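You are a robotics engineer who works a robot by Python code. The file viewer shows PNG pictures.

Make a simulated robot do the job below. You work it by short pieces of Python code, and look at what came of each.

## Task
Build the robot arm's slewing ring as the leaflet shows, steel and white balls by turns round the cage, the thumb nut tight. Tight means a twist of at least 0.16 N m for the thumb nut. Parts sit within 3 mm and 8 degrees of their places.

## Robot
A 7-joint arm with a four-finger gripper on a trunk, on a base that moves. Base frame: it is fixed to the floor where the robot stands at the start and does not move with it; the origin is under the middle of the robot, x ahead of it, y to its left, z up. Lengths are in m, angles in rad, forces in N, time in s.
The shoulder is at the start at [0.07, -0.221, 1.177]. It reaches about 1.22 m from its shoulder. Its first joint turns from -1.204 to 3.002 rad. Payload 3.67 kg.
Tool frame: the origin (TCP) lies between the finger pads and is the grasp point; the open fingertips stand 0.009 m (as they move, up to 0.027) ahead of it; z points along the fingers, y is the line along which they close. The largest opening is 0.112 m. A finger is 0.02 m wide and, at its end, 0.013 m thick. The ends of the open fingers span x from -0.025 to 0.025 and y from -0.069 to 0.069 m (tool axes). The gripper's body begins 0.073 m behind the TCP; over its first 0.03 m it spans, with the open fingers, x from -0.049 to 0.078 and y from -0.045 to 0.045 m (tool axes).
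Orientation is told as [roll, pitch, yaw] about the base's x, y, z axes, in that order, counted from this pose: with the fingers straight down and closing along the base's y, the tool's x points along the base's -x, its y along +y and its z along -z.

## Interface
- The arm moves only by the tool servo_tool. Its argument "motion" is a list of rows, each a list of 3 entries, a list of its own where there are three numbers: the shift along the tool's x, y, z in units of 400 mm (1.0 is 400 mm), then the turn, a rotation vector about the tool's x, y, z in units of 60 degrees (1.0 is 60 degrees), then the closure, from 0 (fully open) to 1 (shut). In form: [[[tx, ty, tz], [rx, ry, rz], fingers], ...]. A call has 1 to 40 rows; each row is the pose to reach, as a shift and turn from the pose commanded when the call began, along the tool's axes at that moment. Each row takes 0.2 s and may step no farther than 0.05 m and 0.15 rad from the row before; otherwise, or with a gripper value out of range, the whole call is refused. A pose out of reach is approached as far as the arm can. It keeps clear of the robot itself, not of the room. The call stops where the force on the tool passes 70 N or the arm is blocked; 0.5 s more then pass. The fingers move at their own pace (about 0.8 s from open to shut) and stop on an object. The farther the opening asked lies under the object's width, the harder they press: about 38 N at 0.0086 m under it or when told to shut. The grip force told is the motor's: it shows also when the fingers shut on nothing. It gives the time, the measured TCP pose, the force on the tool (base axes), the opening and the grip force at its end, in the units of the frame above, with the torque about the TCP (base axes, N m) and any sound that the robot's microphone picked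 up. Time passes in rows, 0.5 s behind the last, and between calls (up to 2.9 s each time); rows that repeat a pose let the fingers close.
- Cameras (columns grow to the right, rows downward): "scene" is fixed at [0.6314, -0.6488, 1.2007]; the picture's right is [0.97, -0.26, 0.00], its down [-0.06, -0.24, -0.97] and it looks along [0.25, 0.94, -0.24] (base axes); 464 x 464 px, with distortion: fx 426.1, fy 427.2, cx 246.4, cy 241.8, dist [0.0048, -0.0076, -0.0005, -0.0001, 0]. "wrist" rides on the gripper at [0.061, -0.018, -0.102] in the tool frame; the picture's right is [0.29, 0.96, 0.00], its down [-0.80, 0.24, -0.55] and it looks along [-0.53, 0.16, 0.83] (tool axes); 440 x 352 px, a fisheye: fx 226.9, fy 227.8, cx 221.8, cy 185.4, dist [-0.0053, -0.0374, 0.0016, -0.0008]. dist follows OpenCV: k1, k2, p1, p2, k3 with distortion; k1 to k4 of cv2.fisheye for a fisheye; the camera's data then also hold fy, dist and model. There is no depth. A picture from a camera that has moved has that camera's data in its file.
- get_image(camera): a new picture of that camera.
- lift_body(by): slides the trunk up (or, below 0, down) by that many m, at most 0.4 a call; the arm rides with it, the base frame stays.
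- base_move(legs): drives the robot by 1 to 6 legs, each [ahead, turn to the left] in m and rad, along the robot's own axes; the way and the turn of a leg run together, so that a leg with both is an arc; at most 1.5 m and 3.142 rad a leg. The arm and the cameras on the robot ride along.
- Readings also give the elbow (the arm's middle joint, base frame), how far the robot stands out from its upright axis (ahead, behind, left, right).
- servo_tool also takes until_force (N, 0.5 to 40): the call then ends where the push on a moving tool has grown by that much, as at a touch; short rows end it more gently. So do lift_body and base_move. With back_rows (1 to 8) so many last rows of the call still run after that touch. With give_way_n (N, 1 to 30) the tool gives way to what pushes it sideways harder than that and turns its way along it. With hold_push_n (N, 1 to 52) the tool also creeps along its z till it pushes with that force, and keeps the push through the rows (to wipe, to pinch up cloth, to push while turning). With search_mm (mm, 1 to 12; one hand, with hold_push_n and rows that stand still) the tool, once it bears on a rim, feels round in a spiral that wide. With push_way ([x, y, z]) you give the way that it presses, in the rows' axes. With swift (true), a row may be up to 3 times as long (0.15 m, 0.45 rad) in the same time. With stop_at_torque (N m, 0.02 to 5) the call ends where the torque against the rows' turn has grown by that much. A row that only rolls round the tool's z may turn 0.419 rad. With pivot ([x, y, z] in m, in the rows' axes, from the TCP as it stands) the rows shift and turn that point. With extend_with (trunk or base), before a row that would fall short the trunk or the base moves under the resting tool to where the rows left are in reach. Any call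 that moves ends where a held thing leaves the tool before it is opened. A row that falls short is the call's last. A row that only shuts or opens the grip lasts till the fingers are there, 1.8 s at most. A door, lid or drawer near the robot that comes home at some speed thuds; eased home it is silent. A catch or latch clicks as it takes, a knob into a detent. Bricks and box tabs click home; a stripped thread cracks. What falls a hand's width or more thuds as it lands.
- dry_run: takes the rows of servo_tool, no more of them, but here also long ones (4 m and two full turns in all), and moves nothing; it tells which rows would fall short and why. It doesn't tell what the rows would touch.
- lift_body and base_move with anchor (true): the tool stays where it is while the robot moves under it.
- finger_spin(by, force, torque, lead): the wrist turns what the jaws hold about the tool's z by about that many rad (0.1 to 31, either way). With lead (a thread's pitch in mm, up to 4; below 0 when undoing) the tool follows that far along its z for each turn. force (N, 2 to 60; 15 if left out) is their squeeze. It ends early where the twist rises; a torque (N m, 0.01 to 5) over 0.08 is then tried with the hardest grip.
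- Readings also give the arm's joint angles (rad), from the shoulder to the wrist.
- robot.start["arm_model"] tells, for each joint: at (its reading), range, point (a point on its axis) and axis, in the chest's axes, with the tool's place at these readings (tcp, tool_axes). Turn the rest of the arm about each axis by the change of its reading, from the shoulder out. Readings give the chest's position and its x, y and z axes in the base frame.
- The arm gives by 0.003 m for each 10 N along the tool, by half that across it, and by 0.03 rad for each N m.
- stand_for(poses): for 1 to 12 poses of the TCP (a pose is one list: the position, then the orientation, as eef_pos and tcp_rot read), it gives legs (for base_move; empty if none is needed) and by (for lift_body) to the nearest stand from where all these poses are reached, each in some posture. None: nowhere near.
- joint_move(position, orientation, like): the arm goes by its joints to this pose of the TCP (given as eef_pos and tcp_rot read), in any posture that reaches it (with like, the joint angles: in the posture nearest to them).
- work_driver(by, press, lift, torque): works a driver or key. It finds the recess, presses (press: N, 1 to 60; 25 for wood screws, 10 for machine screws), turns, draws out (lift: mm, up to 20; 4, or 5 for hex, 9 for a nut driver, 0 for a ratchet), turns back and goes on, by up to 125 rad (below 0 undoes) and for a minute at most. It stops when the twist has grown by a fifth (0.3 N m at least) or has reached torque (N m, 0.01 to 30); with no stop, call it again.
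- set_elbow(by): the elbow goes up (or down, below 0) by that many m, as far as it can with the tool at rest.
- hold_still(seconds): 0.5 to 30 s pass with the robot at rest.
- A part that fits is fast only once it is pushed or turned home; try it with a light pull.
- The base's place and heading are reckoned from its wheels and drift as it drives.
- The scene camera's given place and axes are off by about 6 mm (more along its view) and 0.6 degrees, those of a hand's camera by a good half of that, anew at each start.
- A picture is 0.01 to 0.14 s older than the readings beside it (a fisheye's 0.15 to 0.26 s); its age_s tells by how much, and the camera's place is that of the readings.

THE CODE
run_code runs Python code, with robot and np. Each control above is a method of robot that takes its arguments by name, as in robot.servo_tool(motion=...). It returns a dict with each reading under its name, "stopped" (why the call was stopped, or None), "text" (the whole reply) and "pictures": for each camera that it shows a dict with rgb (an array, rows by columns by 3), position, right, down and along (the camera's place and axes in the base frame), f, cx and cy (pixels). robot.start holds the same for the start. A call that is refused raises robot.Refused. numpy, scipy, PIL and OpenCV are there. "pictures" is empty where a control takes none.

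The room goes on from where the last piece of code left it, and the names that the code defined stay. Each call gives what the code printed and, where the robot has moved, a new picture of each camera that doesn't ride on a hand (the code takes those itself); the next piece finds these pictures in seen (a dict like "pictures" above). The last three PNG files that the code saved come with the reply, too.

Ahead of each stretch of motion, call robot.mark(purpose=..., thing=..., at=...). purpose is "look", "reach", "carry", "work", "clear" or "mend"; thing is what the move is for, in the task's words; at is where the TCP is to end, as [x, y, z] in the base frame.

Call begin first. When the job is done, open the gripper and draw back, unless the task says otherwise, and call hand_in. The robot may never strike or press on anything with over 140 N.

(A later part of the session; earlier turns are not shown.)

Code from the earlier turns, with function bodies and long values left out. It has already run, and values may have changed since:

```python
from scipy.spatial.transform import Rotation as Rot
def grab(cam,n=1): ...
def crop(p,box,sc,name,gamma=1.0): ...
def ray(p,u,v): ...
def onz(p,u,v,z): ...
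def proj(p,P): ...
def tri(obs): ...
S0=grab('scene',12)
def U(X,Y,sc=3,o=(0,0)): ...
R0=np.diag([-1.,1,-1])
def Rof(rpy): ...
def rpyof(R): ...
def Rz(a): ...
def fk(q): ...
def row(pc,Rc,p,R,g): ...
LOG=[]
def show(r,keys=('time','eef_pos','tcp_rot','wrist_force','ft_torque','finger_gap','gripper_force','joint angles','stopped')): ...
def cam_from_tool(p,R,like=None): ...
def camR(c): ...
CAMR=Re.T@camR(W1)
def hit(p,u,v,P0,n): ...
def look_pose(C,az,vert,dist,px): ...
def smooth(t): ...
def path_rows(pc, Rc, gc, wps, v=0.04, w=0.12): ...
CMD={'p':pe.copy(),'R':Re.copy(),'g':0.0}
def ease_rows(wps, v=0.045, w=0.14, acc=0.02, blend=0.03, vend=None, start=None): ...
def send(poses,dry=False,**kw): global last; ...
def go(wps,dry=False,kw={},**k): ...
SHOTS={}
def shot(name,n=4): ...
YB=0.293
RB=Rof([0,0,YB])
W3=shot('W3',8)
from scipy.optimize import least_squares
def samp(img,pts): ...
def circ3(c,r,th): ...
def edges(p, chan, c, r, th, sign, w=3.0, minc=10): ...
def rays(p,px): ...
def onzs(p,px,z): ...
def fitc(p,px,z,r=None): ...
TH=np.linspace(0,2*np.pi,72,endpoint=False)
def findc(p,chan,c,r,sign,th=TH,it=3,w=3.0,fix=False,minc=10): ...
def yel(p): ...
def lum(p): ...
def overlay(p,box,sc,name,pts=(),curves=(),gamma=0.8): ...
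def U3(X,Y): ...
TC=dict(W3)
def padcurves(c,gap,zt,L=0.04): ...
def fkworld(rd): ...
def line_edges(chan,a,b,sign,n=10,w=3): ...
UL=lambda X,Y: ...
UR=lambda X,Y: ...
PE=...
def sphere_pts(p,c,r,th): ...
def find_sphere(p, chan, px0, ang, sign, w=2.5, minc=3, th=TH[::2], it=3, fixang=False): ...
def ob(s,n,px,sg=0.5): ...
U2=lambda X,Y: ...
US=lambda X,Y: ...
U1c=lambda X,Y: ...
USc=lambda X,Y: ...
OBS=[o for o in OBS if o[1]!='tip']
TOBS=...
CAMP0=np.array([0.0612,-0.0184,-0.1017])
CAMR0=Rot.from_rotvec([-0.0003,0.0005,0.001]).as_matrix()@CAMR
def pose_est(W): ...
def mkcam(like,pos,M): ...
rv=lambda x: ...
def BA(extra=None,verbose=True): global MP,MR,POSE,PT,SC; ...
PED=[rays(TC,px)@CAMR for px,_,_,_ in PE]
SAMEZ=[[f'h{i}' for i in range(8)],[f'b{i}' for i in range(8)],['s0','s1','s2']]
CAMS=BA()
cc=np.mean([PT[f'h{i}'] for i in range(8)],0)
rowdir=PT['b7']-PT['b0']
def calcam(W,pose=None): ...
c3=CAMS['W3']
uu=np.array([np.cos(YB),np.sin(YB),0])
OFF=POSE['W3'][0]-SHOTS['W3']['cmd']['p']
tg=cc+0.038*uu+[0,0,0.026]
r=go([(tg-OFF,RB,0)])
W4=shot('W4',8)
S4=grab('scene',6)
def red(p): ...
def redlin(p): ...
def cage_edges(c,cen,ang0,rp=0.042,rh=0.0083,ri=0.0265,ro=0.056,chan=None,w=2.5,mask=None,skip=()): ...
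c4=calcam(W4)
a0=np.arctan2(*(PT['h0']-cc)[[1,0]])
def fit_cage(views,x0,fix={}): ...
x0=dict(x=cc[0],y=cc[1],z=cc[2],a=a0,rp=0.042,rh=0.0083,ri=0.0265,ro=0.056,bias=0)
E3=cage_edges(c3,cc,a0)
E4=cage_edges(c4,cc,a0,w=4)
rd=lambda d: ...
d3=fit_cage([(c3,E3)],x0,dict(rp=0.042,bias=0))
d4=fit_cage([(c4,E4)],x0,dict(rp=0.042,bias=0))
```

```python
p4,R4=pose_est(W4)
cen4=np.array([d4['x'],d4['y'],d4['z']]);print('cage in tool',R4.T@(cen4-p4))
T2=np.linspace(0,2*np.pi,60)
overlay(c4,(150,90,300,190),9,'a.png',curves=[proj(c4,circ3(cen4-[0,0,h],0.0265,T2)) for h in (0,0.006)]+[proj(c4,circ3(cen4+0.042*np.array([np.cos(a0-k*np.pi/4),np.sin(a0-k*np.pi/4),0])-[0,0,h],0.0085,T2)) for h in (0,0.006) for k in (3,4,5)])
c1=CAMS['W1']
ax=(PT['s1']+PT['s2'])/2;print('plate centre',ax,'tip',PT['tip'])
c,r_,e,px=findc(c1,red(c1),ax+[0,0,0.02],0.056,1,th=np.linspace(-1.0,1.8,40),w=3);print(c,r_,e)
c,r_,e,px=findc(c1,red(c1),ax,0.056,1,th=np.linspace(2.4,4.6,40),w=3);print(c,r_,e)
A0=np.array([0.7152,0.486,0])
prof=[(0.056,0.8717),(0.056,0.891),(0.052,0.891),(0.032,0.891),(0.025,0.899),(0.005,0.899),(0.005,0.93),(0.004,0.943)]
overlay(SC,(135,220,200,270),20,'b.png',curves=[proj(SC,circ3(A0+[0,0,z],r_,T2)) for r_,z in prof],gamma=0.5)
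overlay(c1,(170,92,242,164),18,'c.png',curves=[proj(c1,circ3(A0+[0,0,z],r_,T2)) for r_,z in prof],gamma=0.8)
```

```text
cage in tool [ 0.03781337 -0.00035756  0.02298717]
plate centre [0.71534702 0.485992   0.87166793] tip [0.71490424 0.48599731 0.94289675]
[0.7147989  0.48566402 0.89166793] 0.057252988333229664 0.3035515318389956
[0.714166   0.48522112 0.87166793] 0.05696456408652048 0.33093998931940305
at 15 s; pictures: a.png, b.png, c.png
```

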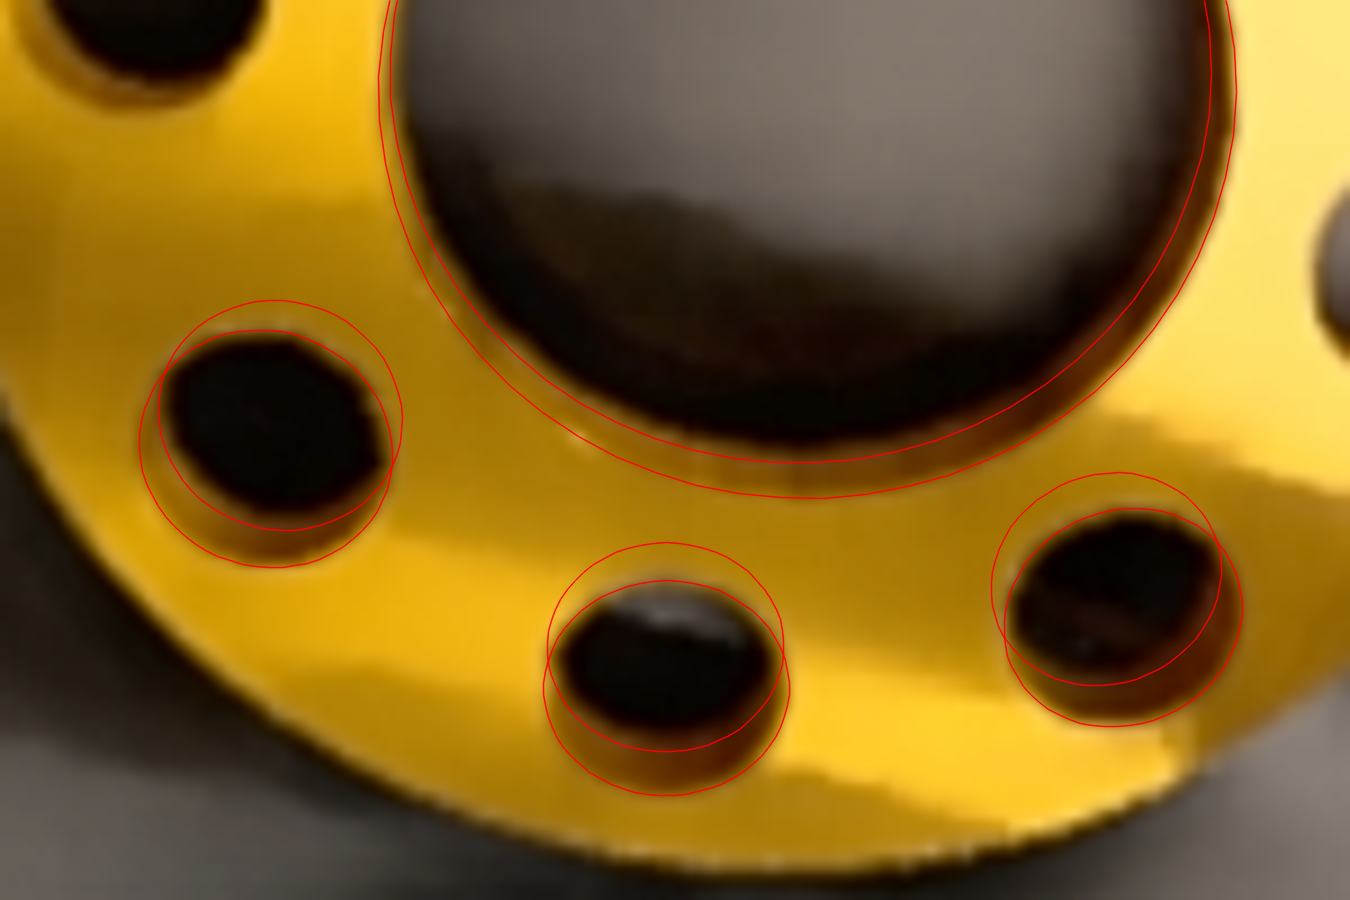

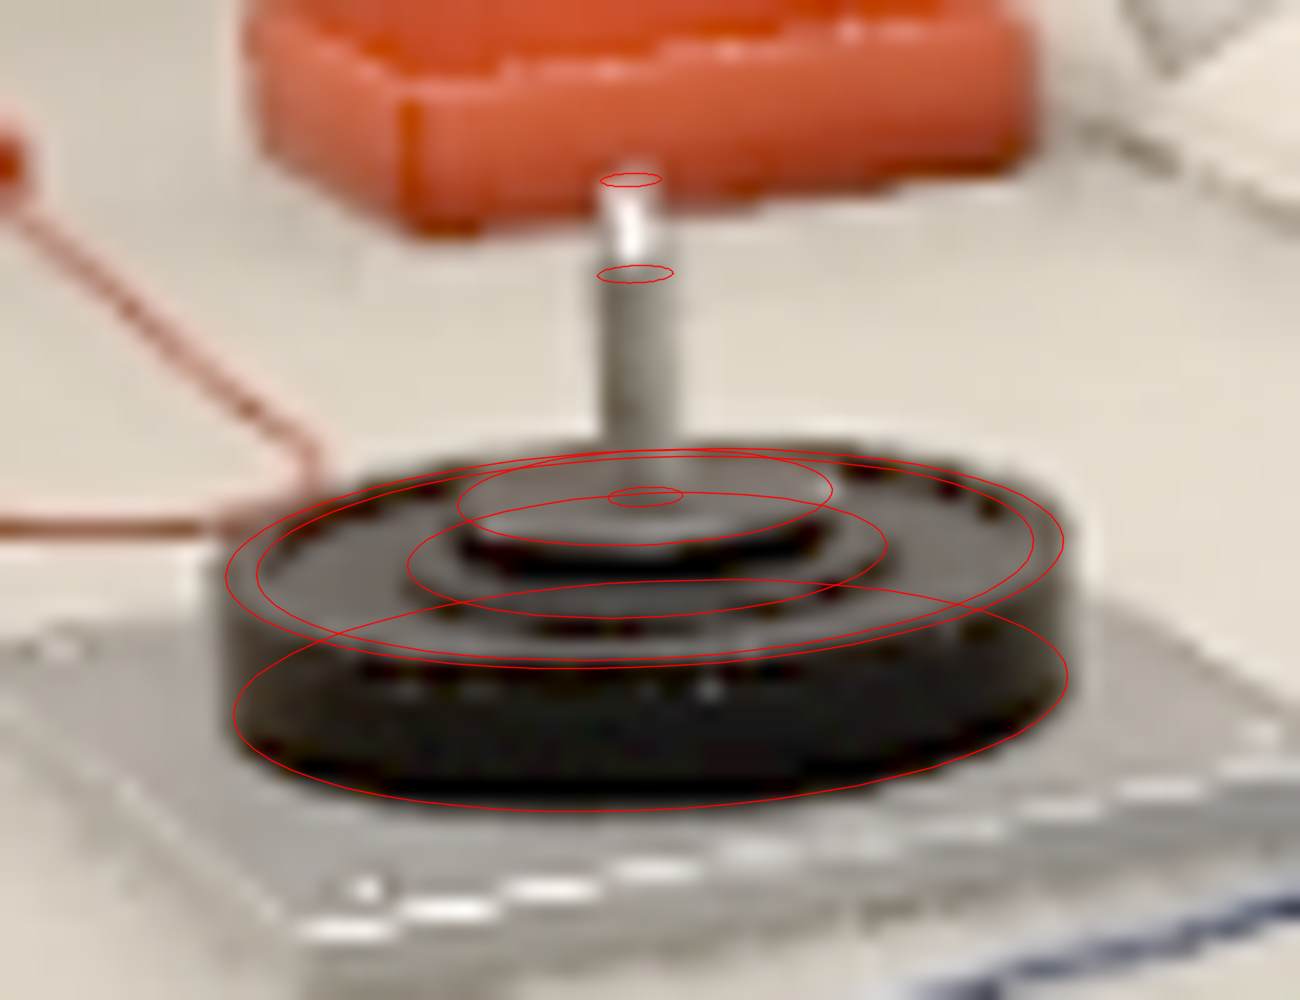

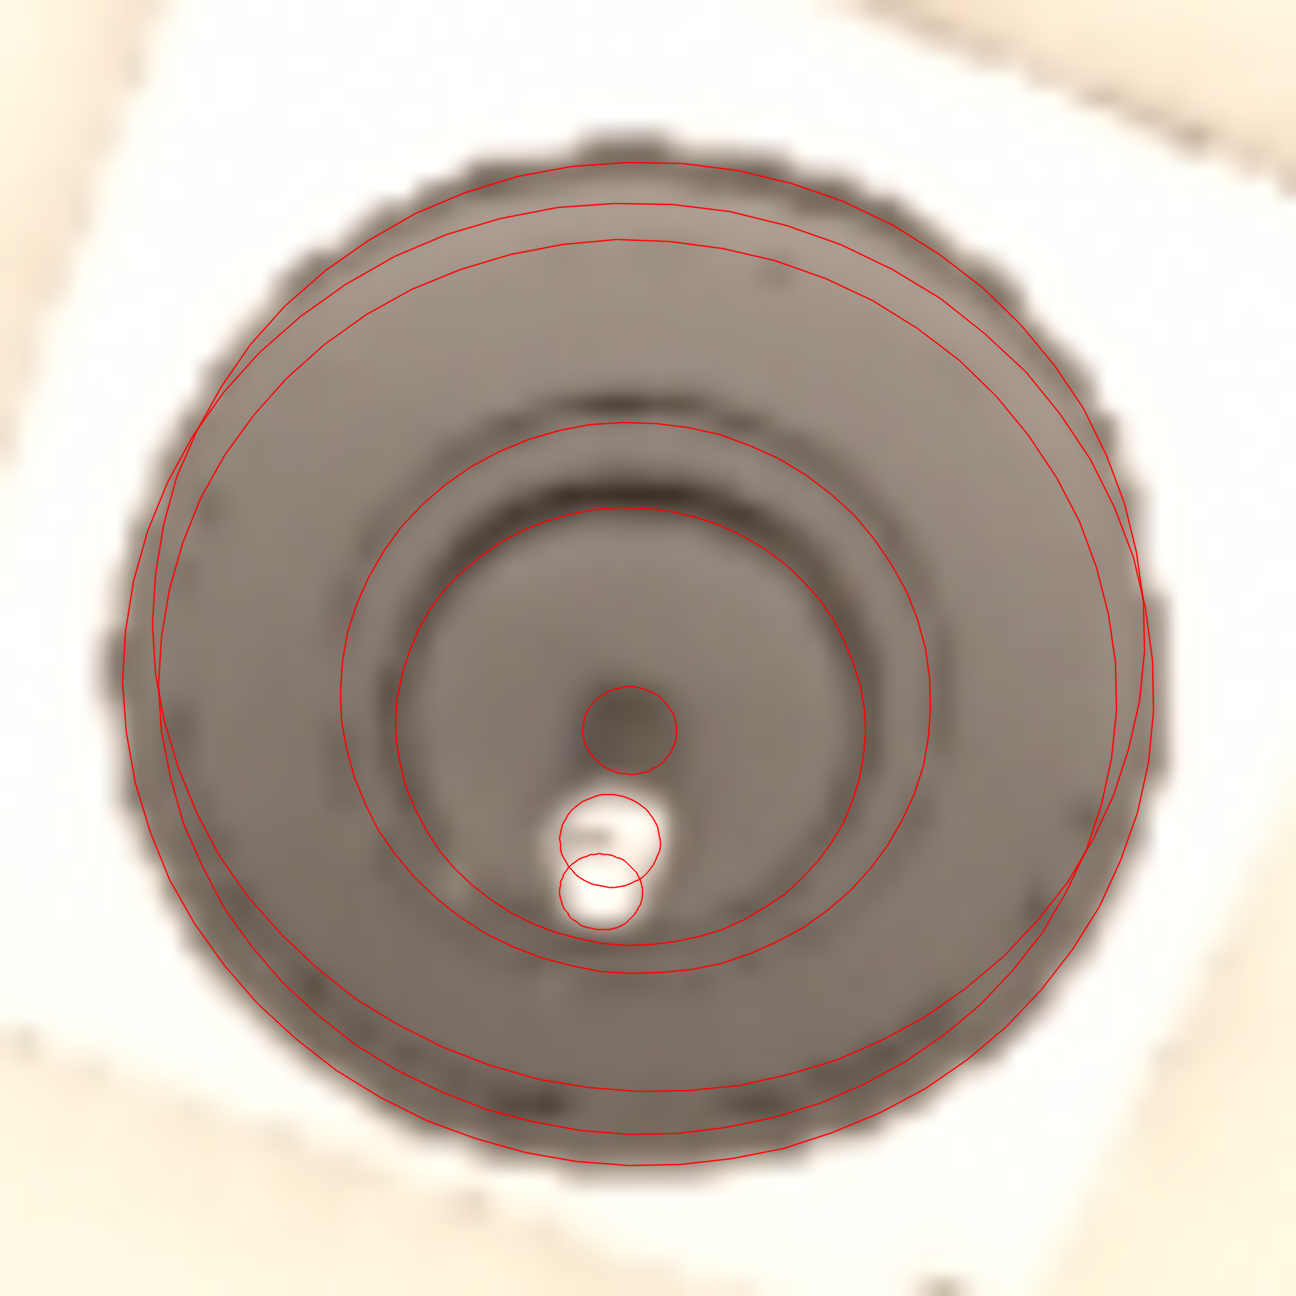

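```python
def rel(dt): return CMD['p']+CMD['R']@np.array(dt)
pg=rel([-0.0007,-0.0004,0.0175])
r=go([(pg,RB,0)],kw=dict(until_force=8),v=0.008,acc=0.005);show(r)
if not r['stopped']:
    r=send([(pg,RB,0.08)]);show(r)
W5=shot('W5',4)
crop(W5,(60,0,380,280),4.5,'a.png',0.8)
```

```text
{'time': 16.3, 'eef_pos': [0.9297, -0.0172, 0.8858], 'tcp_rot': [-0.002, -0.002, 0.294], 'wrist_force': [0.5, -0.3, -0.4], 'ft_torque': [0.0, -0.02, -0.01], 'finger_gap': 0.1118, 'gripper_force': 0.2, 'joint angles': [1.969, 1.133, 0.948, 2.173, -1.581, -1.267, 1.091], 'stopped': None}
{'time': 16.9, 'eef_pos': [0.9297, -0.0169, 0.8858], 'tcp_rot': [-0.001, -0.002, 0.294], 'wrist_force': [0.3, -0.2, -0.6], 'ft_torque': [-0.01, 0.0, 0.02], 'finger_gap': 0.1061, 'gripper_force': 9.0, 'joint angles': [1.969, 1.133, 0.948, 2.173, -1.581, -1.265, 1.091], 'stopped': None}
W5 cmd [ 0.9289 -0.0156  0.8859] [0.    0.    0.293] | read [0.9297, -0.0169, 0.8858] [-0.001, -0.002, 0.294] | cam [ 0.931  -0.0164  0.8852] [-2.0e-04 -5.0e-04  2.9e-01]
at 17 s; pictures: scene, a.png
```

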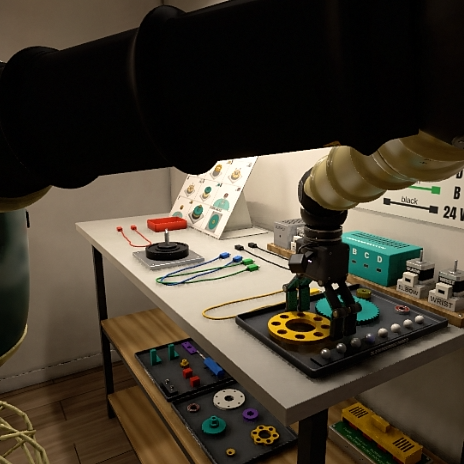

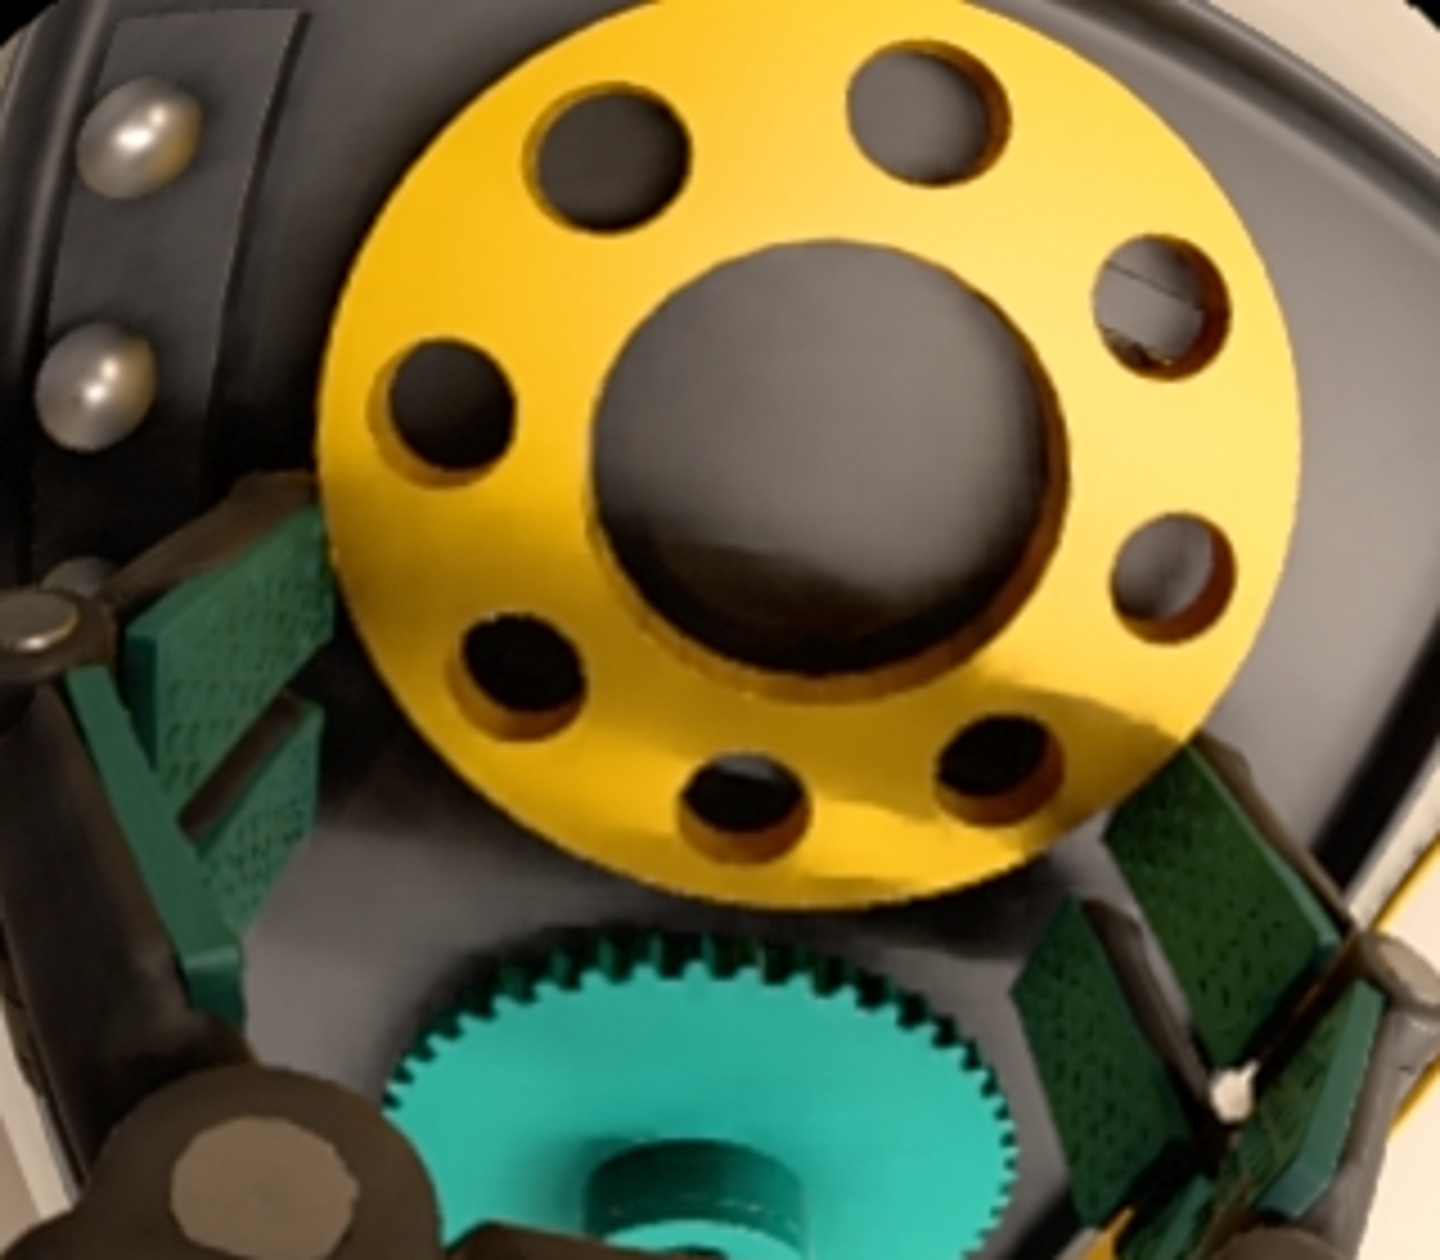

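```python
def toolcam(W):
    # camera in an upright frame fixed to the tool (as for yaw 0): x'=-xt, y'=yt, z'=-zt
    return mkcam(W,R0@MP,R0@MR)
def held_cage(W,x0,w=3):
    c=toolcam(W);d=dict(x0)
    for it in range(2):
        E=cage_edges(c,np.array([d['x'],d['y'],d['z']]),d['a'],w=w if it==0 else 2);E=[(k,e[(e[:,1]>2)]) for k,e in E]
        d=fit_cage([(c,E)],d,dict(rp=0.042,bias=0))
    # tilt
    def res(x):
        Q=rv([x[0],x[1],0]);cen=np.array([d['x'],d['y'],d['z']]);c2=mkcam(W,cen+Q.T@(c['position']-cen)+x[2:5],Q.T@camR(c));r=[]
        for k,px in E:
            if len(px)==0: continue
            P=onzs(c2,px,d['z'])[:,:2]-cen[:2]
            if k=='o': r.append(np.linalg.norm(P,axis=1)-0.056)
            elif k=='i': r.append(np.linalg.norm(P,axis=1)-0.0264)
            else: r.append(np.linalg.norm(P-0.042*np.array([np.cos(x[5]-k*np.pi/4),np.sin(x[5]-k*np.pi/4)]),axis=1)-0.0083)
        return np.concatenate(r)*2000
    so=least_squares(res,[0,0,0,0,0,d['a']],loss='soft_l1',f_scale=0.2,x_scale=0.001)
    print('held',rd(d),'tilt',so.x[:2].round(4),'centre',(np.array([d['x'],d['y'],d['z']])-so.x[2:5]).round(4))
    return d,E
xh=dict(x0,x=-0.0395,y=0.0005,z=-0.0065,a=a0-YB)
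h5,E5=held_cage(W5,xh,4)
def pad_tip(W,gap,zt):
    c=mkcam(W,MP,MR);out=[]
    for sy in(-1,1):
        a,b=proj(c,[[-0.005,sy*gap/2,zt],[-0.025,sy*gap/2,zt]]);f=W['f32'];g=f[...,1]-f[...,0]
        px=line_edges(g,a,b,0,w=4);d=rays(c,px);Q=MP+d*((sy*gap/2-MP[1])/d[:,1])[:,None];out.append(round(float(np.median(Q[:,2])),4))
    return out
print(pad_tip(W4,0.1118,0.009),pad_tip(W5,0.1061,0.012))
AX=np.array([0.7150,0.4858,0.0])
robot.mark(purpose='carry',thing='cage',at=list(map(float,AX+0.04*uu+[0,0,0.908])))
r=send([(pg,RB,0.11)]);show(r)
r=go([(pg+[0,0,0.035],RB,0.11)],v=0.02,acc=0.008);show(r)
W6=shot('W6',4);h6,E6=held_cage(W6,h5,4)
crop(W6,(60,0,380,280),4,'a.png',0.8)
```

```text
held {'x': -0.0389, 'y': -0.0001, 'z': -0.0056, 'a': -3.0637, 'rh': 0.0083, 'ri': 0.0264, 'ro': 0.056, 'rp': 0.042, 'bias': 0, 'err': 0.1031} tilt [0.0004 0.    ] centre [-0.0389 -0.0001 -0.0057]
[0.0092, 0.0078] [0.0142, 0.0116]
{'time': 17.4, 'eef_pos': [0.9301, -0.0174, 0.8856], 'tcp_rot': [0.0, 0.0, 0.291], 'wrist_force': [-0.6, -0.1, 0.4], 'ft_torque': [0.0, 0.0, 0.0], 'finger_gap': 0.1061, 'gripper_force': 21.3, 'joint angles': [1.969, 1.134, 0.948, 2.173, -1.581, -1.265, 1.089], 'stopped': None}
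{'time': 18.9, 'eef_pos': [0.9311, -0.0152, 0.9206], 'tcp_rot': [-0.001, -0.002, 0.294], 'wrist_force': [-0.3, -1.0, -1.3], 'ft_torque': [0.01, -0.01, 0.01], 'finger_gap': 0.1061, 'gripper_force': 21.7, 'joint angles': [2.028, 1.141, 0.96, 2.18, -1.525, -1.311, 1.077], 'stopped': None}
W6 cmd [ 0.9289 -0.0156  0.9209] [0.    0.    0.293] | read [0.9311, -0.0152, 0.9206] [-0.001, -0.002, 0.294] | cam [ 0.9315 -0.016   0.9214] [ 0.0014 -0.0005  0.2903]
held {'x': -0.0389, 'y': -0.0001, 'z': -0.0058, 'a': -3.0635, 'rh': 0.0083, 'ri': 0.0264, 'ro': 0.056, 'rp': 0.042, 'bias': 0, 'err': 0.133} tilt [ 0.0006 -0.0012] centre [-0.0389 -0.0001 -0.0059]
at 19 s; pictures: scene, a.png
```

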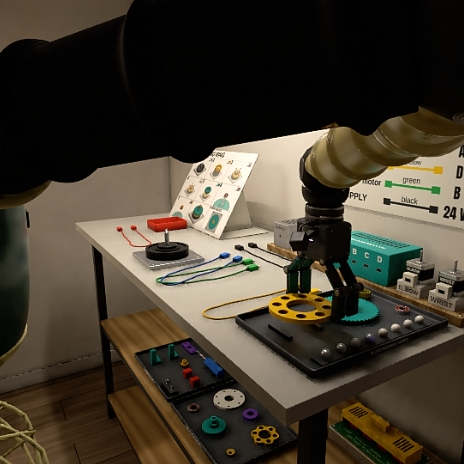

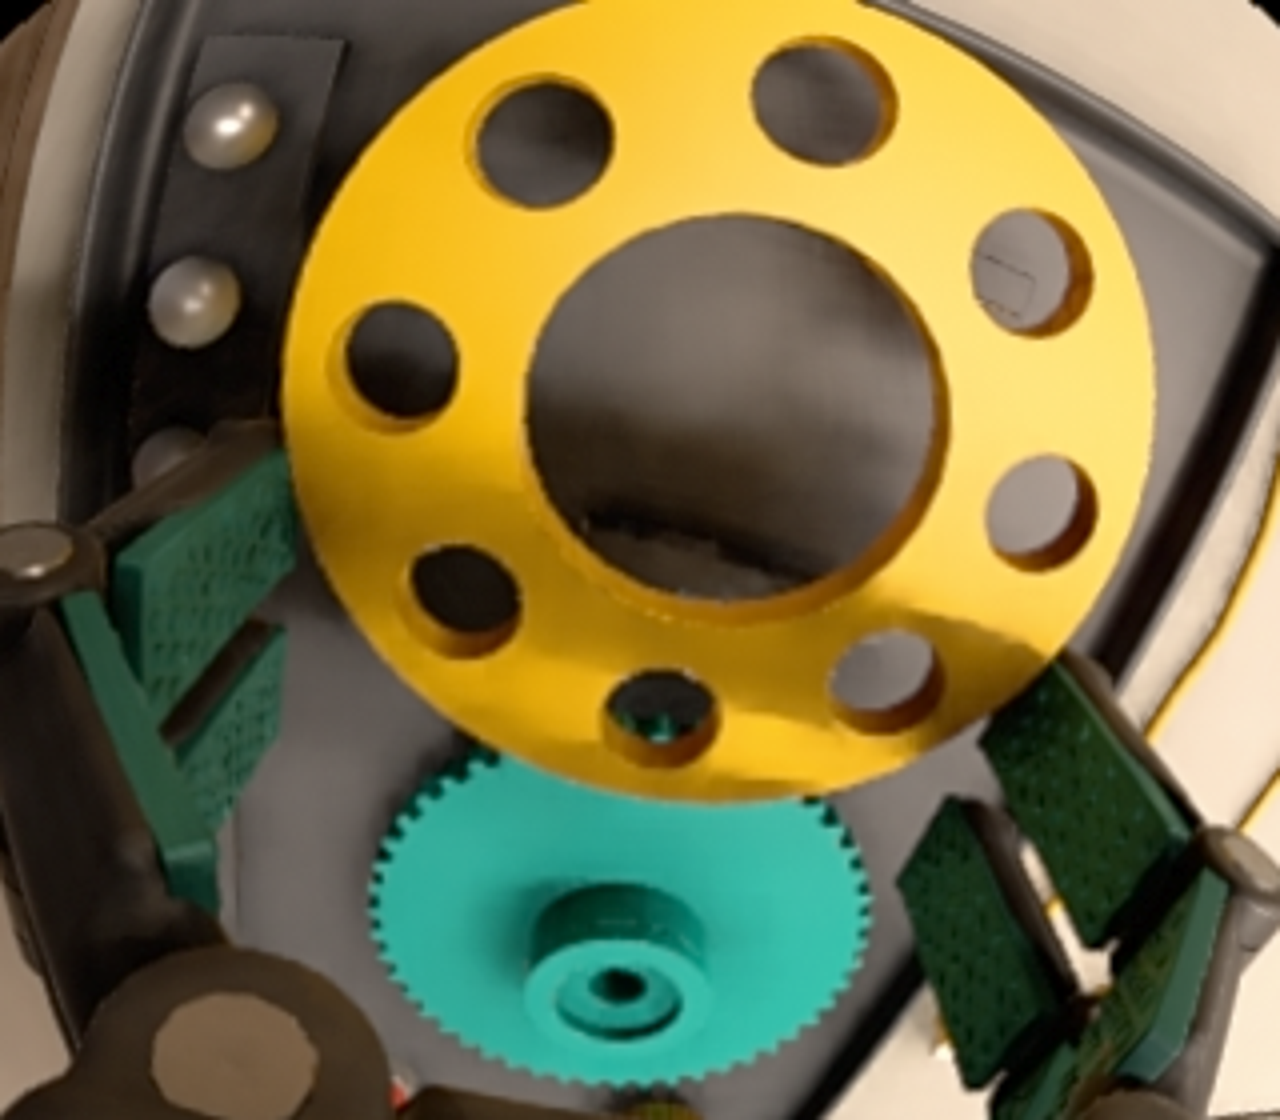

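```python
def offs(n=3):
    L=[]
    for c,rd_ in LOG[-n:]:
        L.append((np.array(rd_['eef_pos'])+fkworld(rd_)[0])/2-c['p'])
    return np.mean(L,0)
print(offs(5))
OFF=offs(5)
YP=0.28
yc=YP-(h6['a']+np.pi);RC=Rof([0,0,yc]);print(yc)
hc=np.array([h6['x'],h6['y'],0])
pa=AX-Rz(yc)@hc-OFF;pa[2]=0
wps=[(CMD['p']+[-0.01,0.02,0.06],RB,0.11),(pa+[0,0,0.985],RC,0.11),(pa+[0,0,0.9245],RC,0.11)]
print(go(wps,dry=True,v=0.04,acc=0.012,blend=0.022,vend=0.006))
r=go(wps,v=0.04,acc=0.012,blend=0.022,vend=0.006);show(r)
W7=shot('W7',8);h7,E7=held_cage(W7,h6,4)
S7=grab('scene',4)
crop(W7,(60,0,380,280),4.5,'a.png',0.7)
crop(S7,(120,170,230,280),10,'b.png',0.6)
```

```text
[ 0.00057449 -0.00024978 -0.00035801]
0.20189608165143125
every row is in reach
{'time': 23.4, 'eef_pos': [0.7543, 0.495, 0.9237], 'tcp_rot': [0.0, 0.0, 0.202], 'wrist_force': [0.5, 0.3, -0.3], 'ft_torque': [0.03, -0.01, 0.0], 'finger_gap': 0.1061, 'gripper_force': 21.4, 'joint angles': [1.857, 0.079, 1.204, 1.724, -1.325, -1.201, 1.737], 'stopped': None}
W7 cmd [0.7525 0.494  0.9245] [0.     0.     0.2019] | read [0.7543, 0.495, 0.9237] [0.0, 0.0, 0.202] | cam [0.7534 0.4951 0.9245] [-0.0008 -0.      0.2012]
held {'x': -0.0389, 'y': -0.0002, 'z': -0.0056, 'a': -3.0634, 'rh': 0.0083, 'ri': 0.0264, 'ro': 0.0558, 'rp': 0.042, 'bias': 0, 'err': 0.1361} tilt [ 0.0007 -0.0021] centre [-0.0389 -0.0002 -0.0058]
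at 23 s; pictures: scene, a.png, b.png
```

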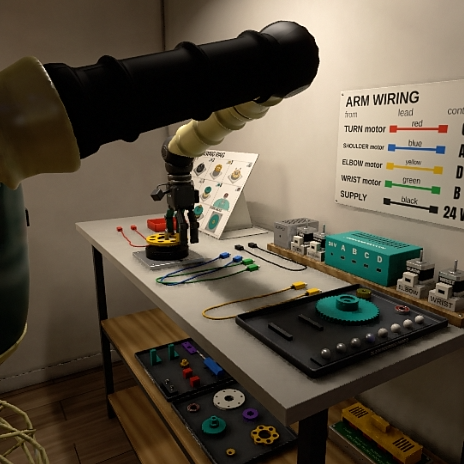

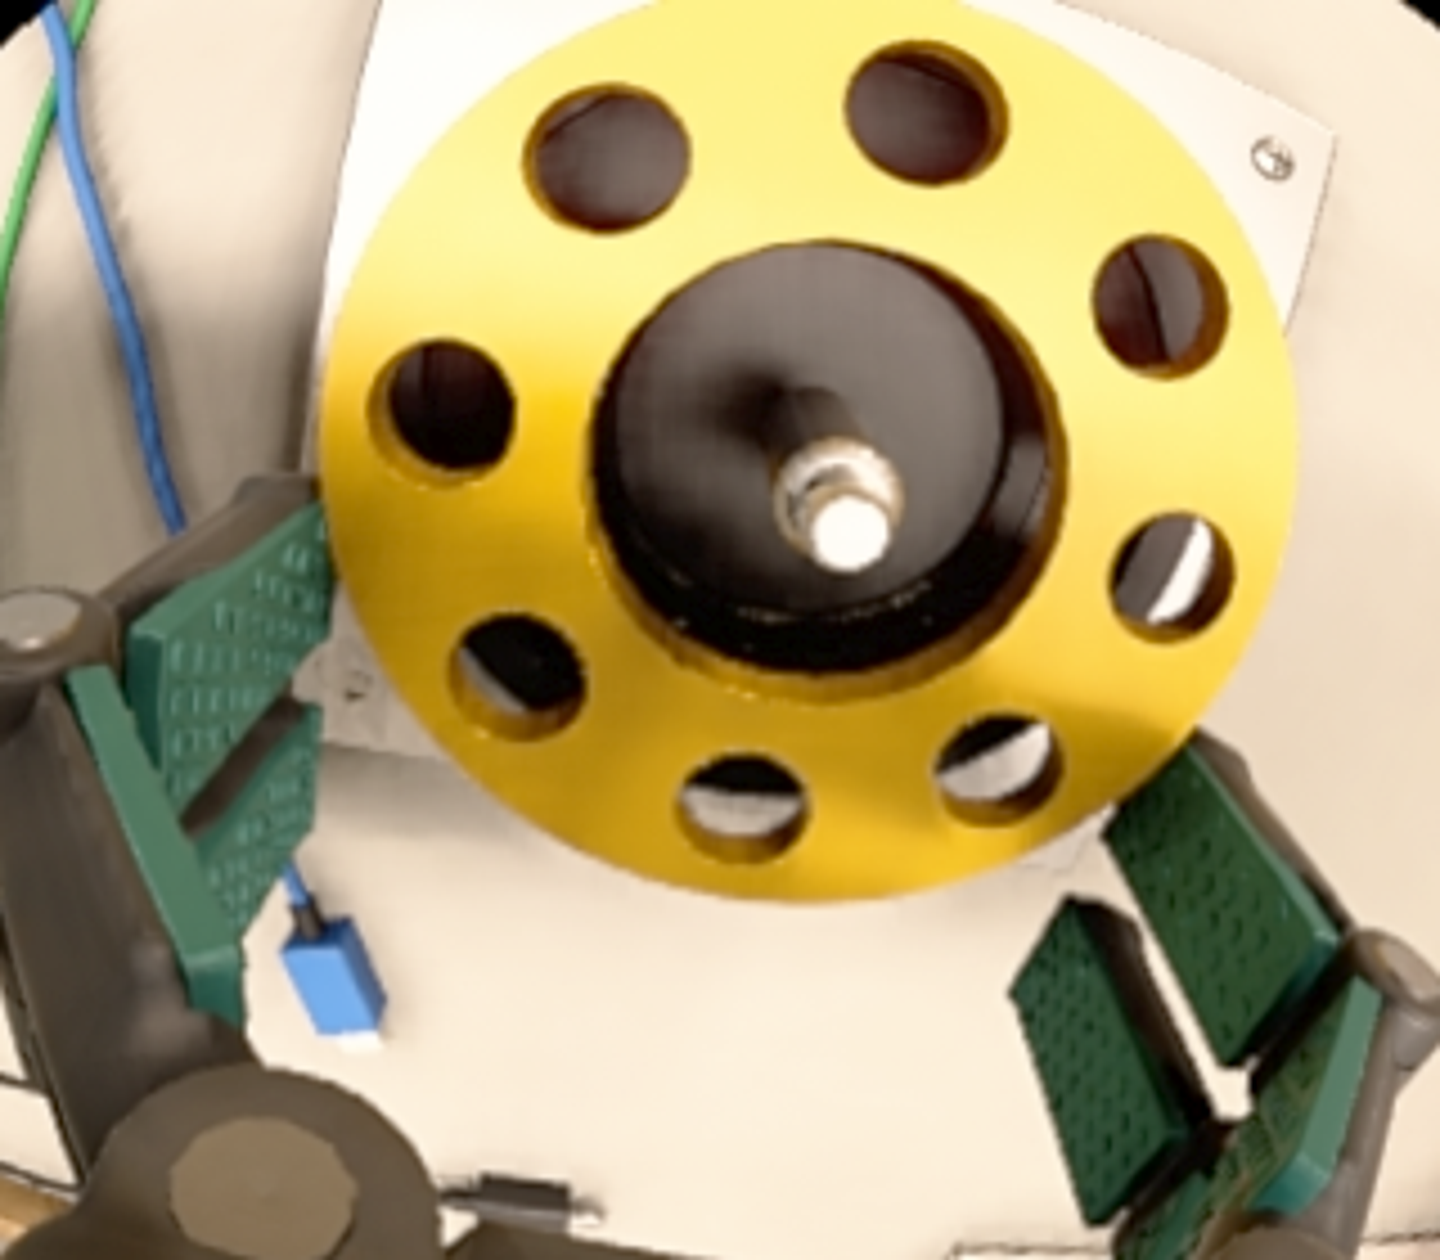

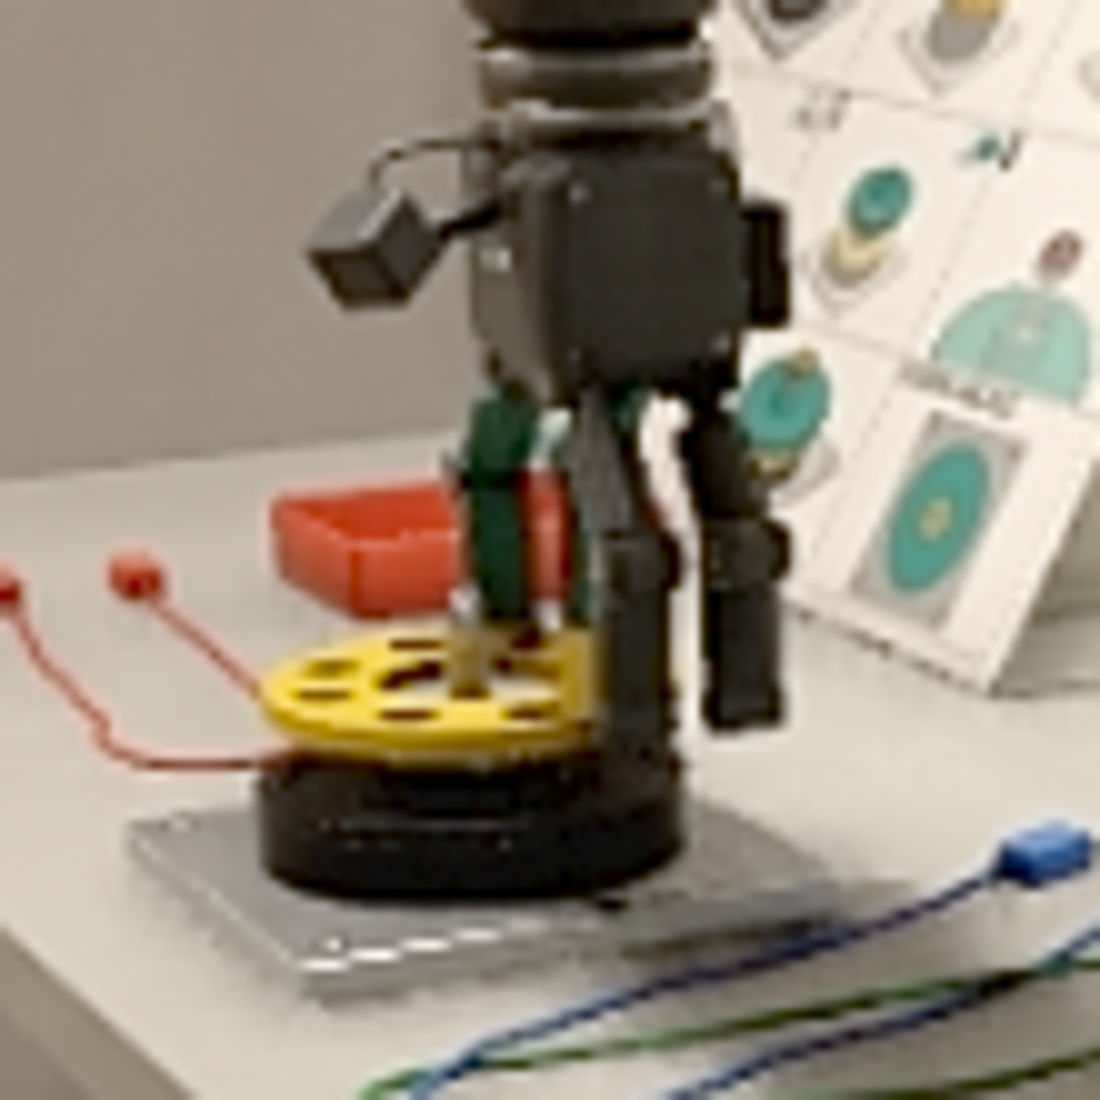

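```python
p7,R7=pose_est(W7);c7=calcam(W7)
cg=p7+R7@R0@np.array([h7['x'],h7['y'],h7['z']]);print('cage centre',cg)
print('s1',onz(c7,*U3(1272,159),0.8717),PT['s1'],'s2',onz(c7,*U3(357,687),0.8717),PT['s2'])
L7=np.sqrt(lum(c7)/255)*255
for z in(0.898,0.900,0.902):
    c,r_,e,px=findc(c7,L7,onz(c7,*U3(808,420),z),0.0245,-1,w=3,minc=4);print('boss',c,r_,e,len(px))
for z in (0.941,0.943,0.945):
    ct,rt,e,pxt=findc(c7,c7['f32'][...,2],onz(c7,*U3(848,534),z),0.0032,-1,w=3,minc=4,th=TH[::2]);print('tip',ct,rt,e)
for z in (0.927,0.93,0.933):
    cs,rs,e,pxs=findc(c7,red(c7),onz(c7,*U3(838,500),z),0.0058,-1,w=3,minc=4,th=TH[::2]);print('shoulder',cs,rs,e)
print(tri([(c7,*proj(c7,ct)[0]),(SC,*USc(557,284))]))
overlay(c7,(185,45,305,165),11,'a.png',pts=[px,pxt,pxs],gamma=0.55)
```

```text
cage centre [0.71573357 0.48733753 0.91859243]
s1 [0.63633239 0.5288228  0.8717    ] [0.63661297 0.52962144 0.87165354] s2 [0.79090913 0.44300299 0.8717    ] [0.79408107 0.44236257 0.87168232]
boss [0.71448585 0.48639313 0.898     ] 0.023949939519217374 0.2183350825140321 64
boss [0.71420586 0.48605091 0.9       ] 0.023570742141573692 0.22897026149469418 64
boss [0.7139403 0.4857131 0.902    ] 0.023191089778863902 0.21129412411140075 64
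tip [0.71470704 0.48627127 0.941     ] 0.0031931423666242613 0.046217251618917196
tip [0.7142825  0.48576185 0.943     ] 0.0031160795875815905 0.043769648041854264
tip [0.71385986 0.48524578 0.945     ] 0.0030401732772498526 0.056531909211168664
shoulder [0.71555001 0.48729537 0.927     ] 0.006324077278134668 0.12778548927766098
shoulder [0.71499405 0.48660616 0.93      ] 0.006128917095646476 0.12231912111015322
shoulder [0.71441391 0.48591936 0.933     ] 0.005929315462328706 0.11244918847587611
(array([0.7145359 , 0.48555342, 0.94382776]), [0.0004228935822844394, 0.0004228935822845113])
at 23 s; pictures: a.png
```

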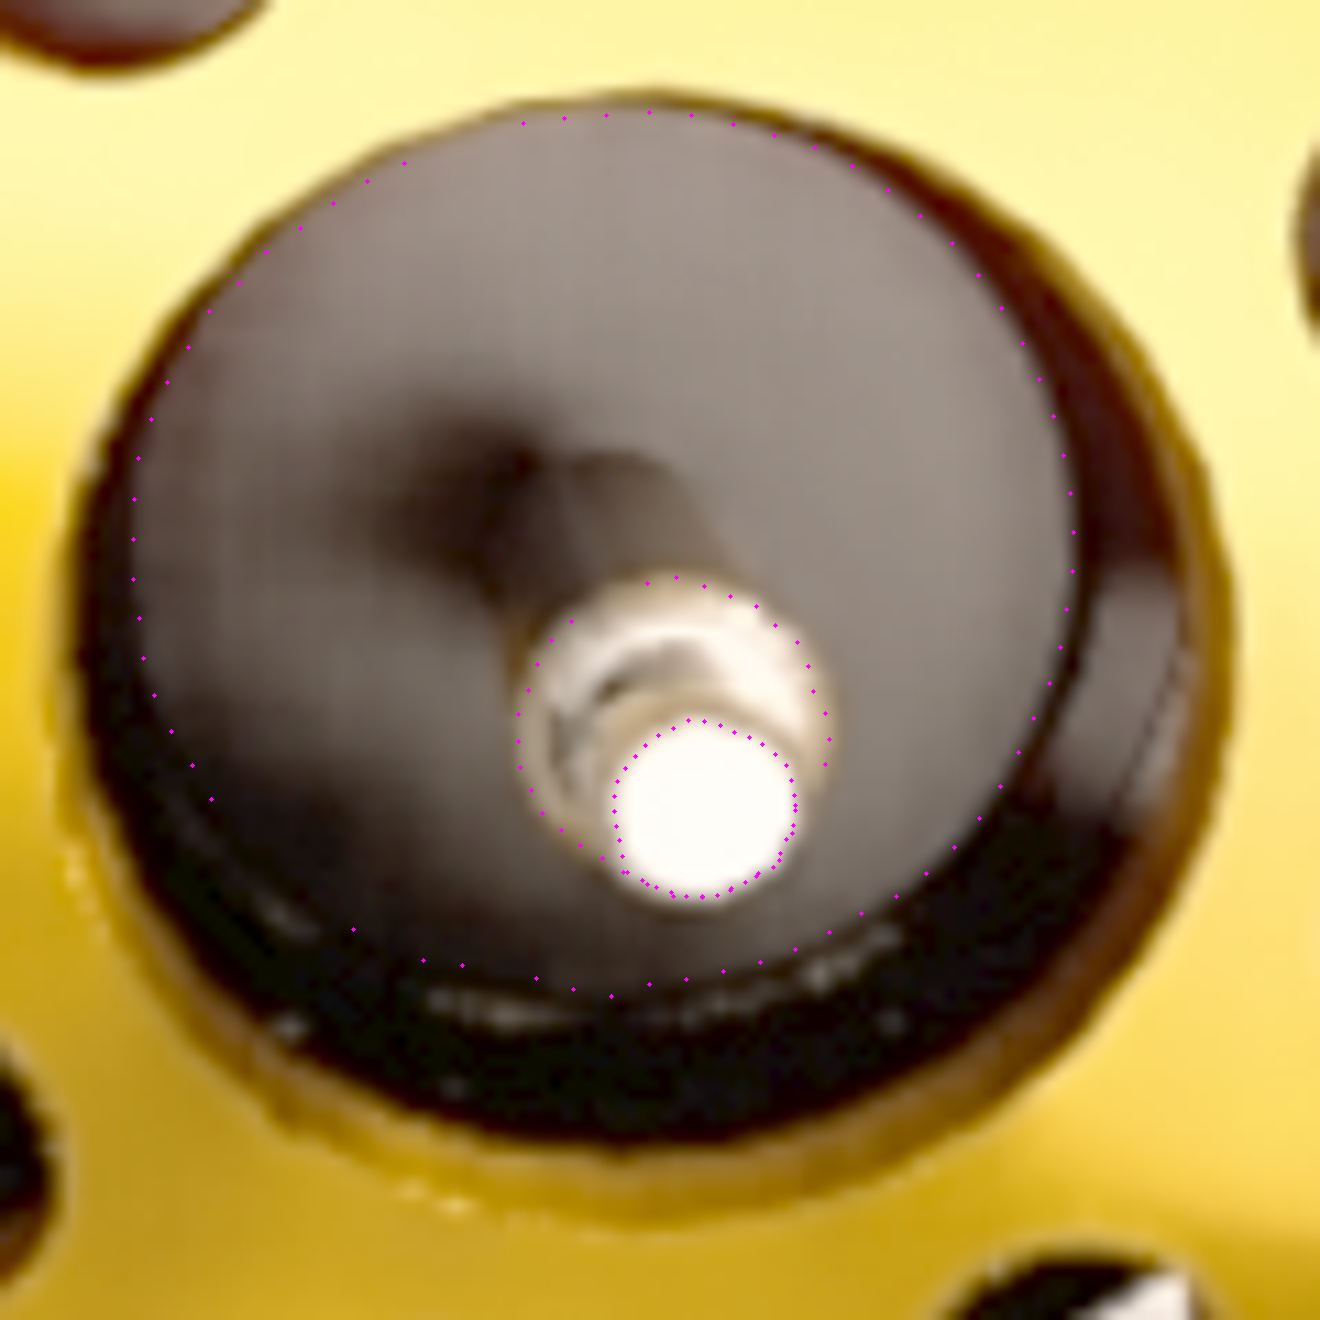

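```python
AX=np.array([0.7142,0.4859,0.0])
dxy=AX-cg;dxy[2]=0
p_=CMD['p']+dxy
r=go([(p_+[0,0,-0.006],RC,0.11),(p_+[0,0,-0.0215],RC,0.11)],v=0.005,acc=0.004,blend=0.002,vend=0.002,kw=dict(until_force=4));print(r['text'])
W8=shot('W8',6);h8,E8=held_cage(W8,h7,4)
p8,R8=pose_est(W8);c8=calcam(W8);print(p8+R8@R0@np.array([h8['x'],h8['y'],h8['z']]))
S8=grab('scene',4)
crop(W8,(60,0,380,280),4,'a.png',0.6)
crop(S8,(130,210,210,275),14,'b.png',0.6)
```

```text
STOPPED: stopped in row 6: the force on the tool changed by as much as was asked; the commanded pose now lies on the row's line, as far along as the tool got
time: 25.3
eef_pos: [0.7519, 0.4932, 0.9076]
tcp_rot: [0.0, 0.0, 0.202]
wrist_force: [0.9, 0.2, 2.0]
ft_torque: [-0.07, 0.08, 0.04]
finger_gap: 0.1061
gripper_force: 21.2
joint angles: [1.847, 0.073, 1.18, 1.73, -1.335, -1.173, 1.744]
elbow: [0.8816, 0.0648, 1.3054]
joints allow a turn about the tool's z of: [1.745, -4.712]
trunk travel left (down, up): [-0.625, 0.215]
robot x, y, heading: [0.2663, 0.0545, 0.389]
stands out: [0.682, 0.28, 0.3, 0.306]
chest position: [0.2644, 0.0538, 1.1768]
chest axes: [[0.9239, 0.3826, -0.0002], [-0.3826, 0.9239, 0.0001], [0.0002, -0.0001, 1.0]]
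stopped in row 6: the force on the tool changed by as much as was asked; the commanded pose now lies on the row's line, as far along as the tool got
W8 cmd [0.7519 0.4932 0.9076] [0.    0.    0.202] | read [0.7519, 0.4932, 0.9076] [0.0, 0.0, 0.202] | cam [0.7504 0.4923 0.9083] [0.001  0.0006 0.2005]
held {'x': -0.0389, 'y': -0.0002, 'z': -0.0057, 'a': -3.0637, 'rh': 0.0083, 'ri': 0.0263, 'ro': 0.0558, 'rp': 0.042, 'bias': 0, 'err': 0.1281} tilt [ 0.0003 -0.0026] centre [-0.0389 -0.0001 -0.006 ]
[0.71286537 0.48502498 0.90175057]
at 25 s; pictures: scene, a.png, b.png
```

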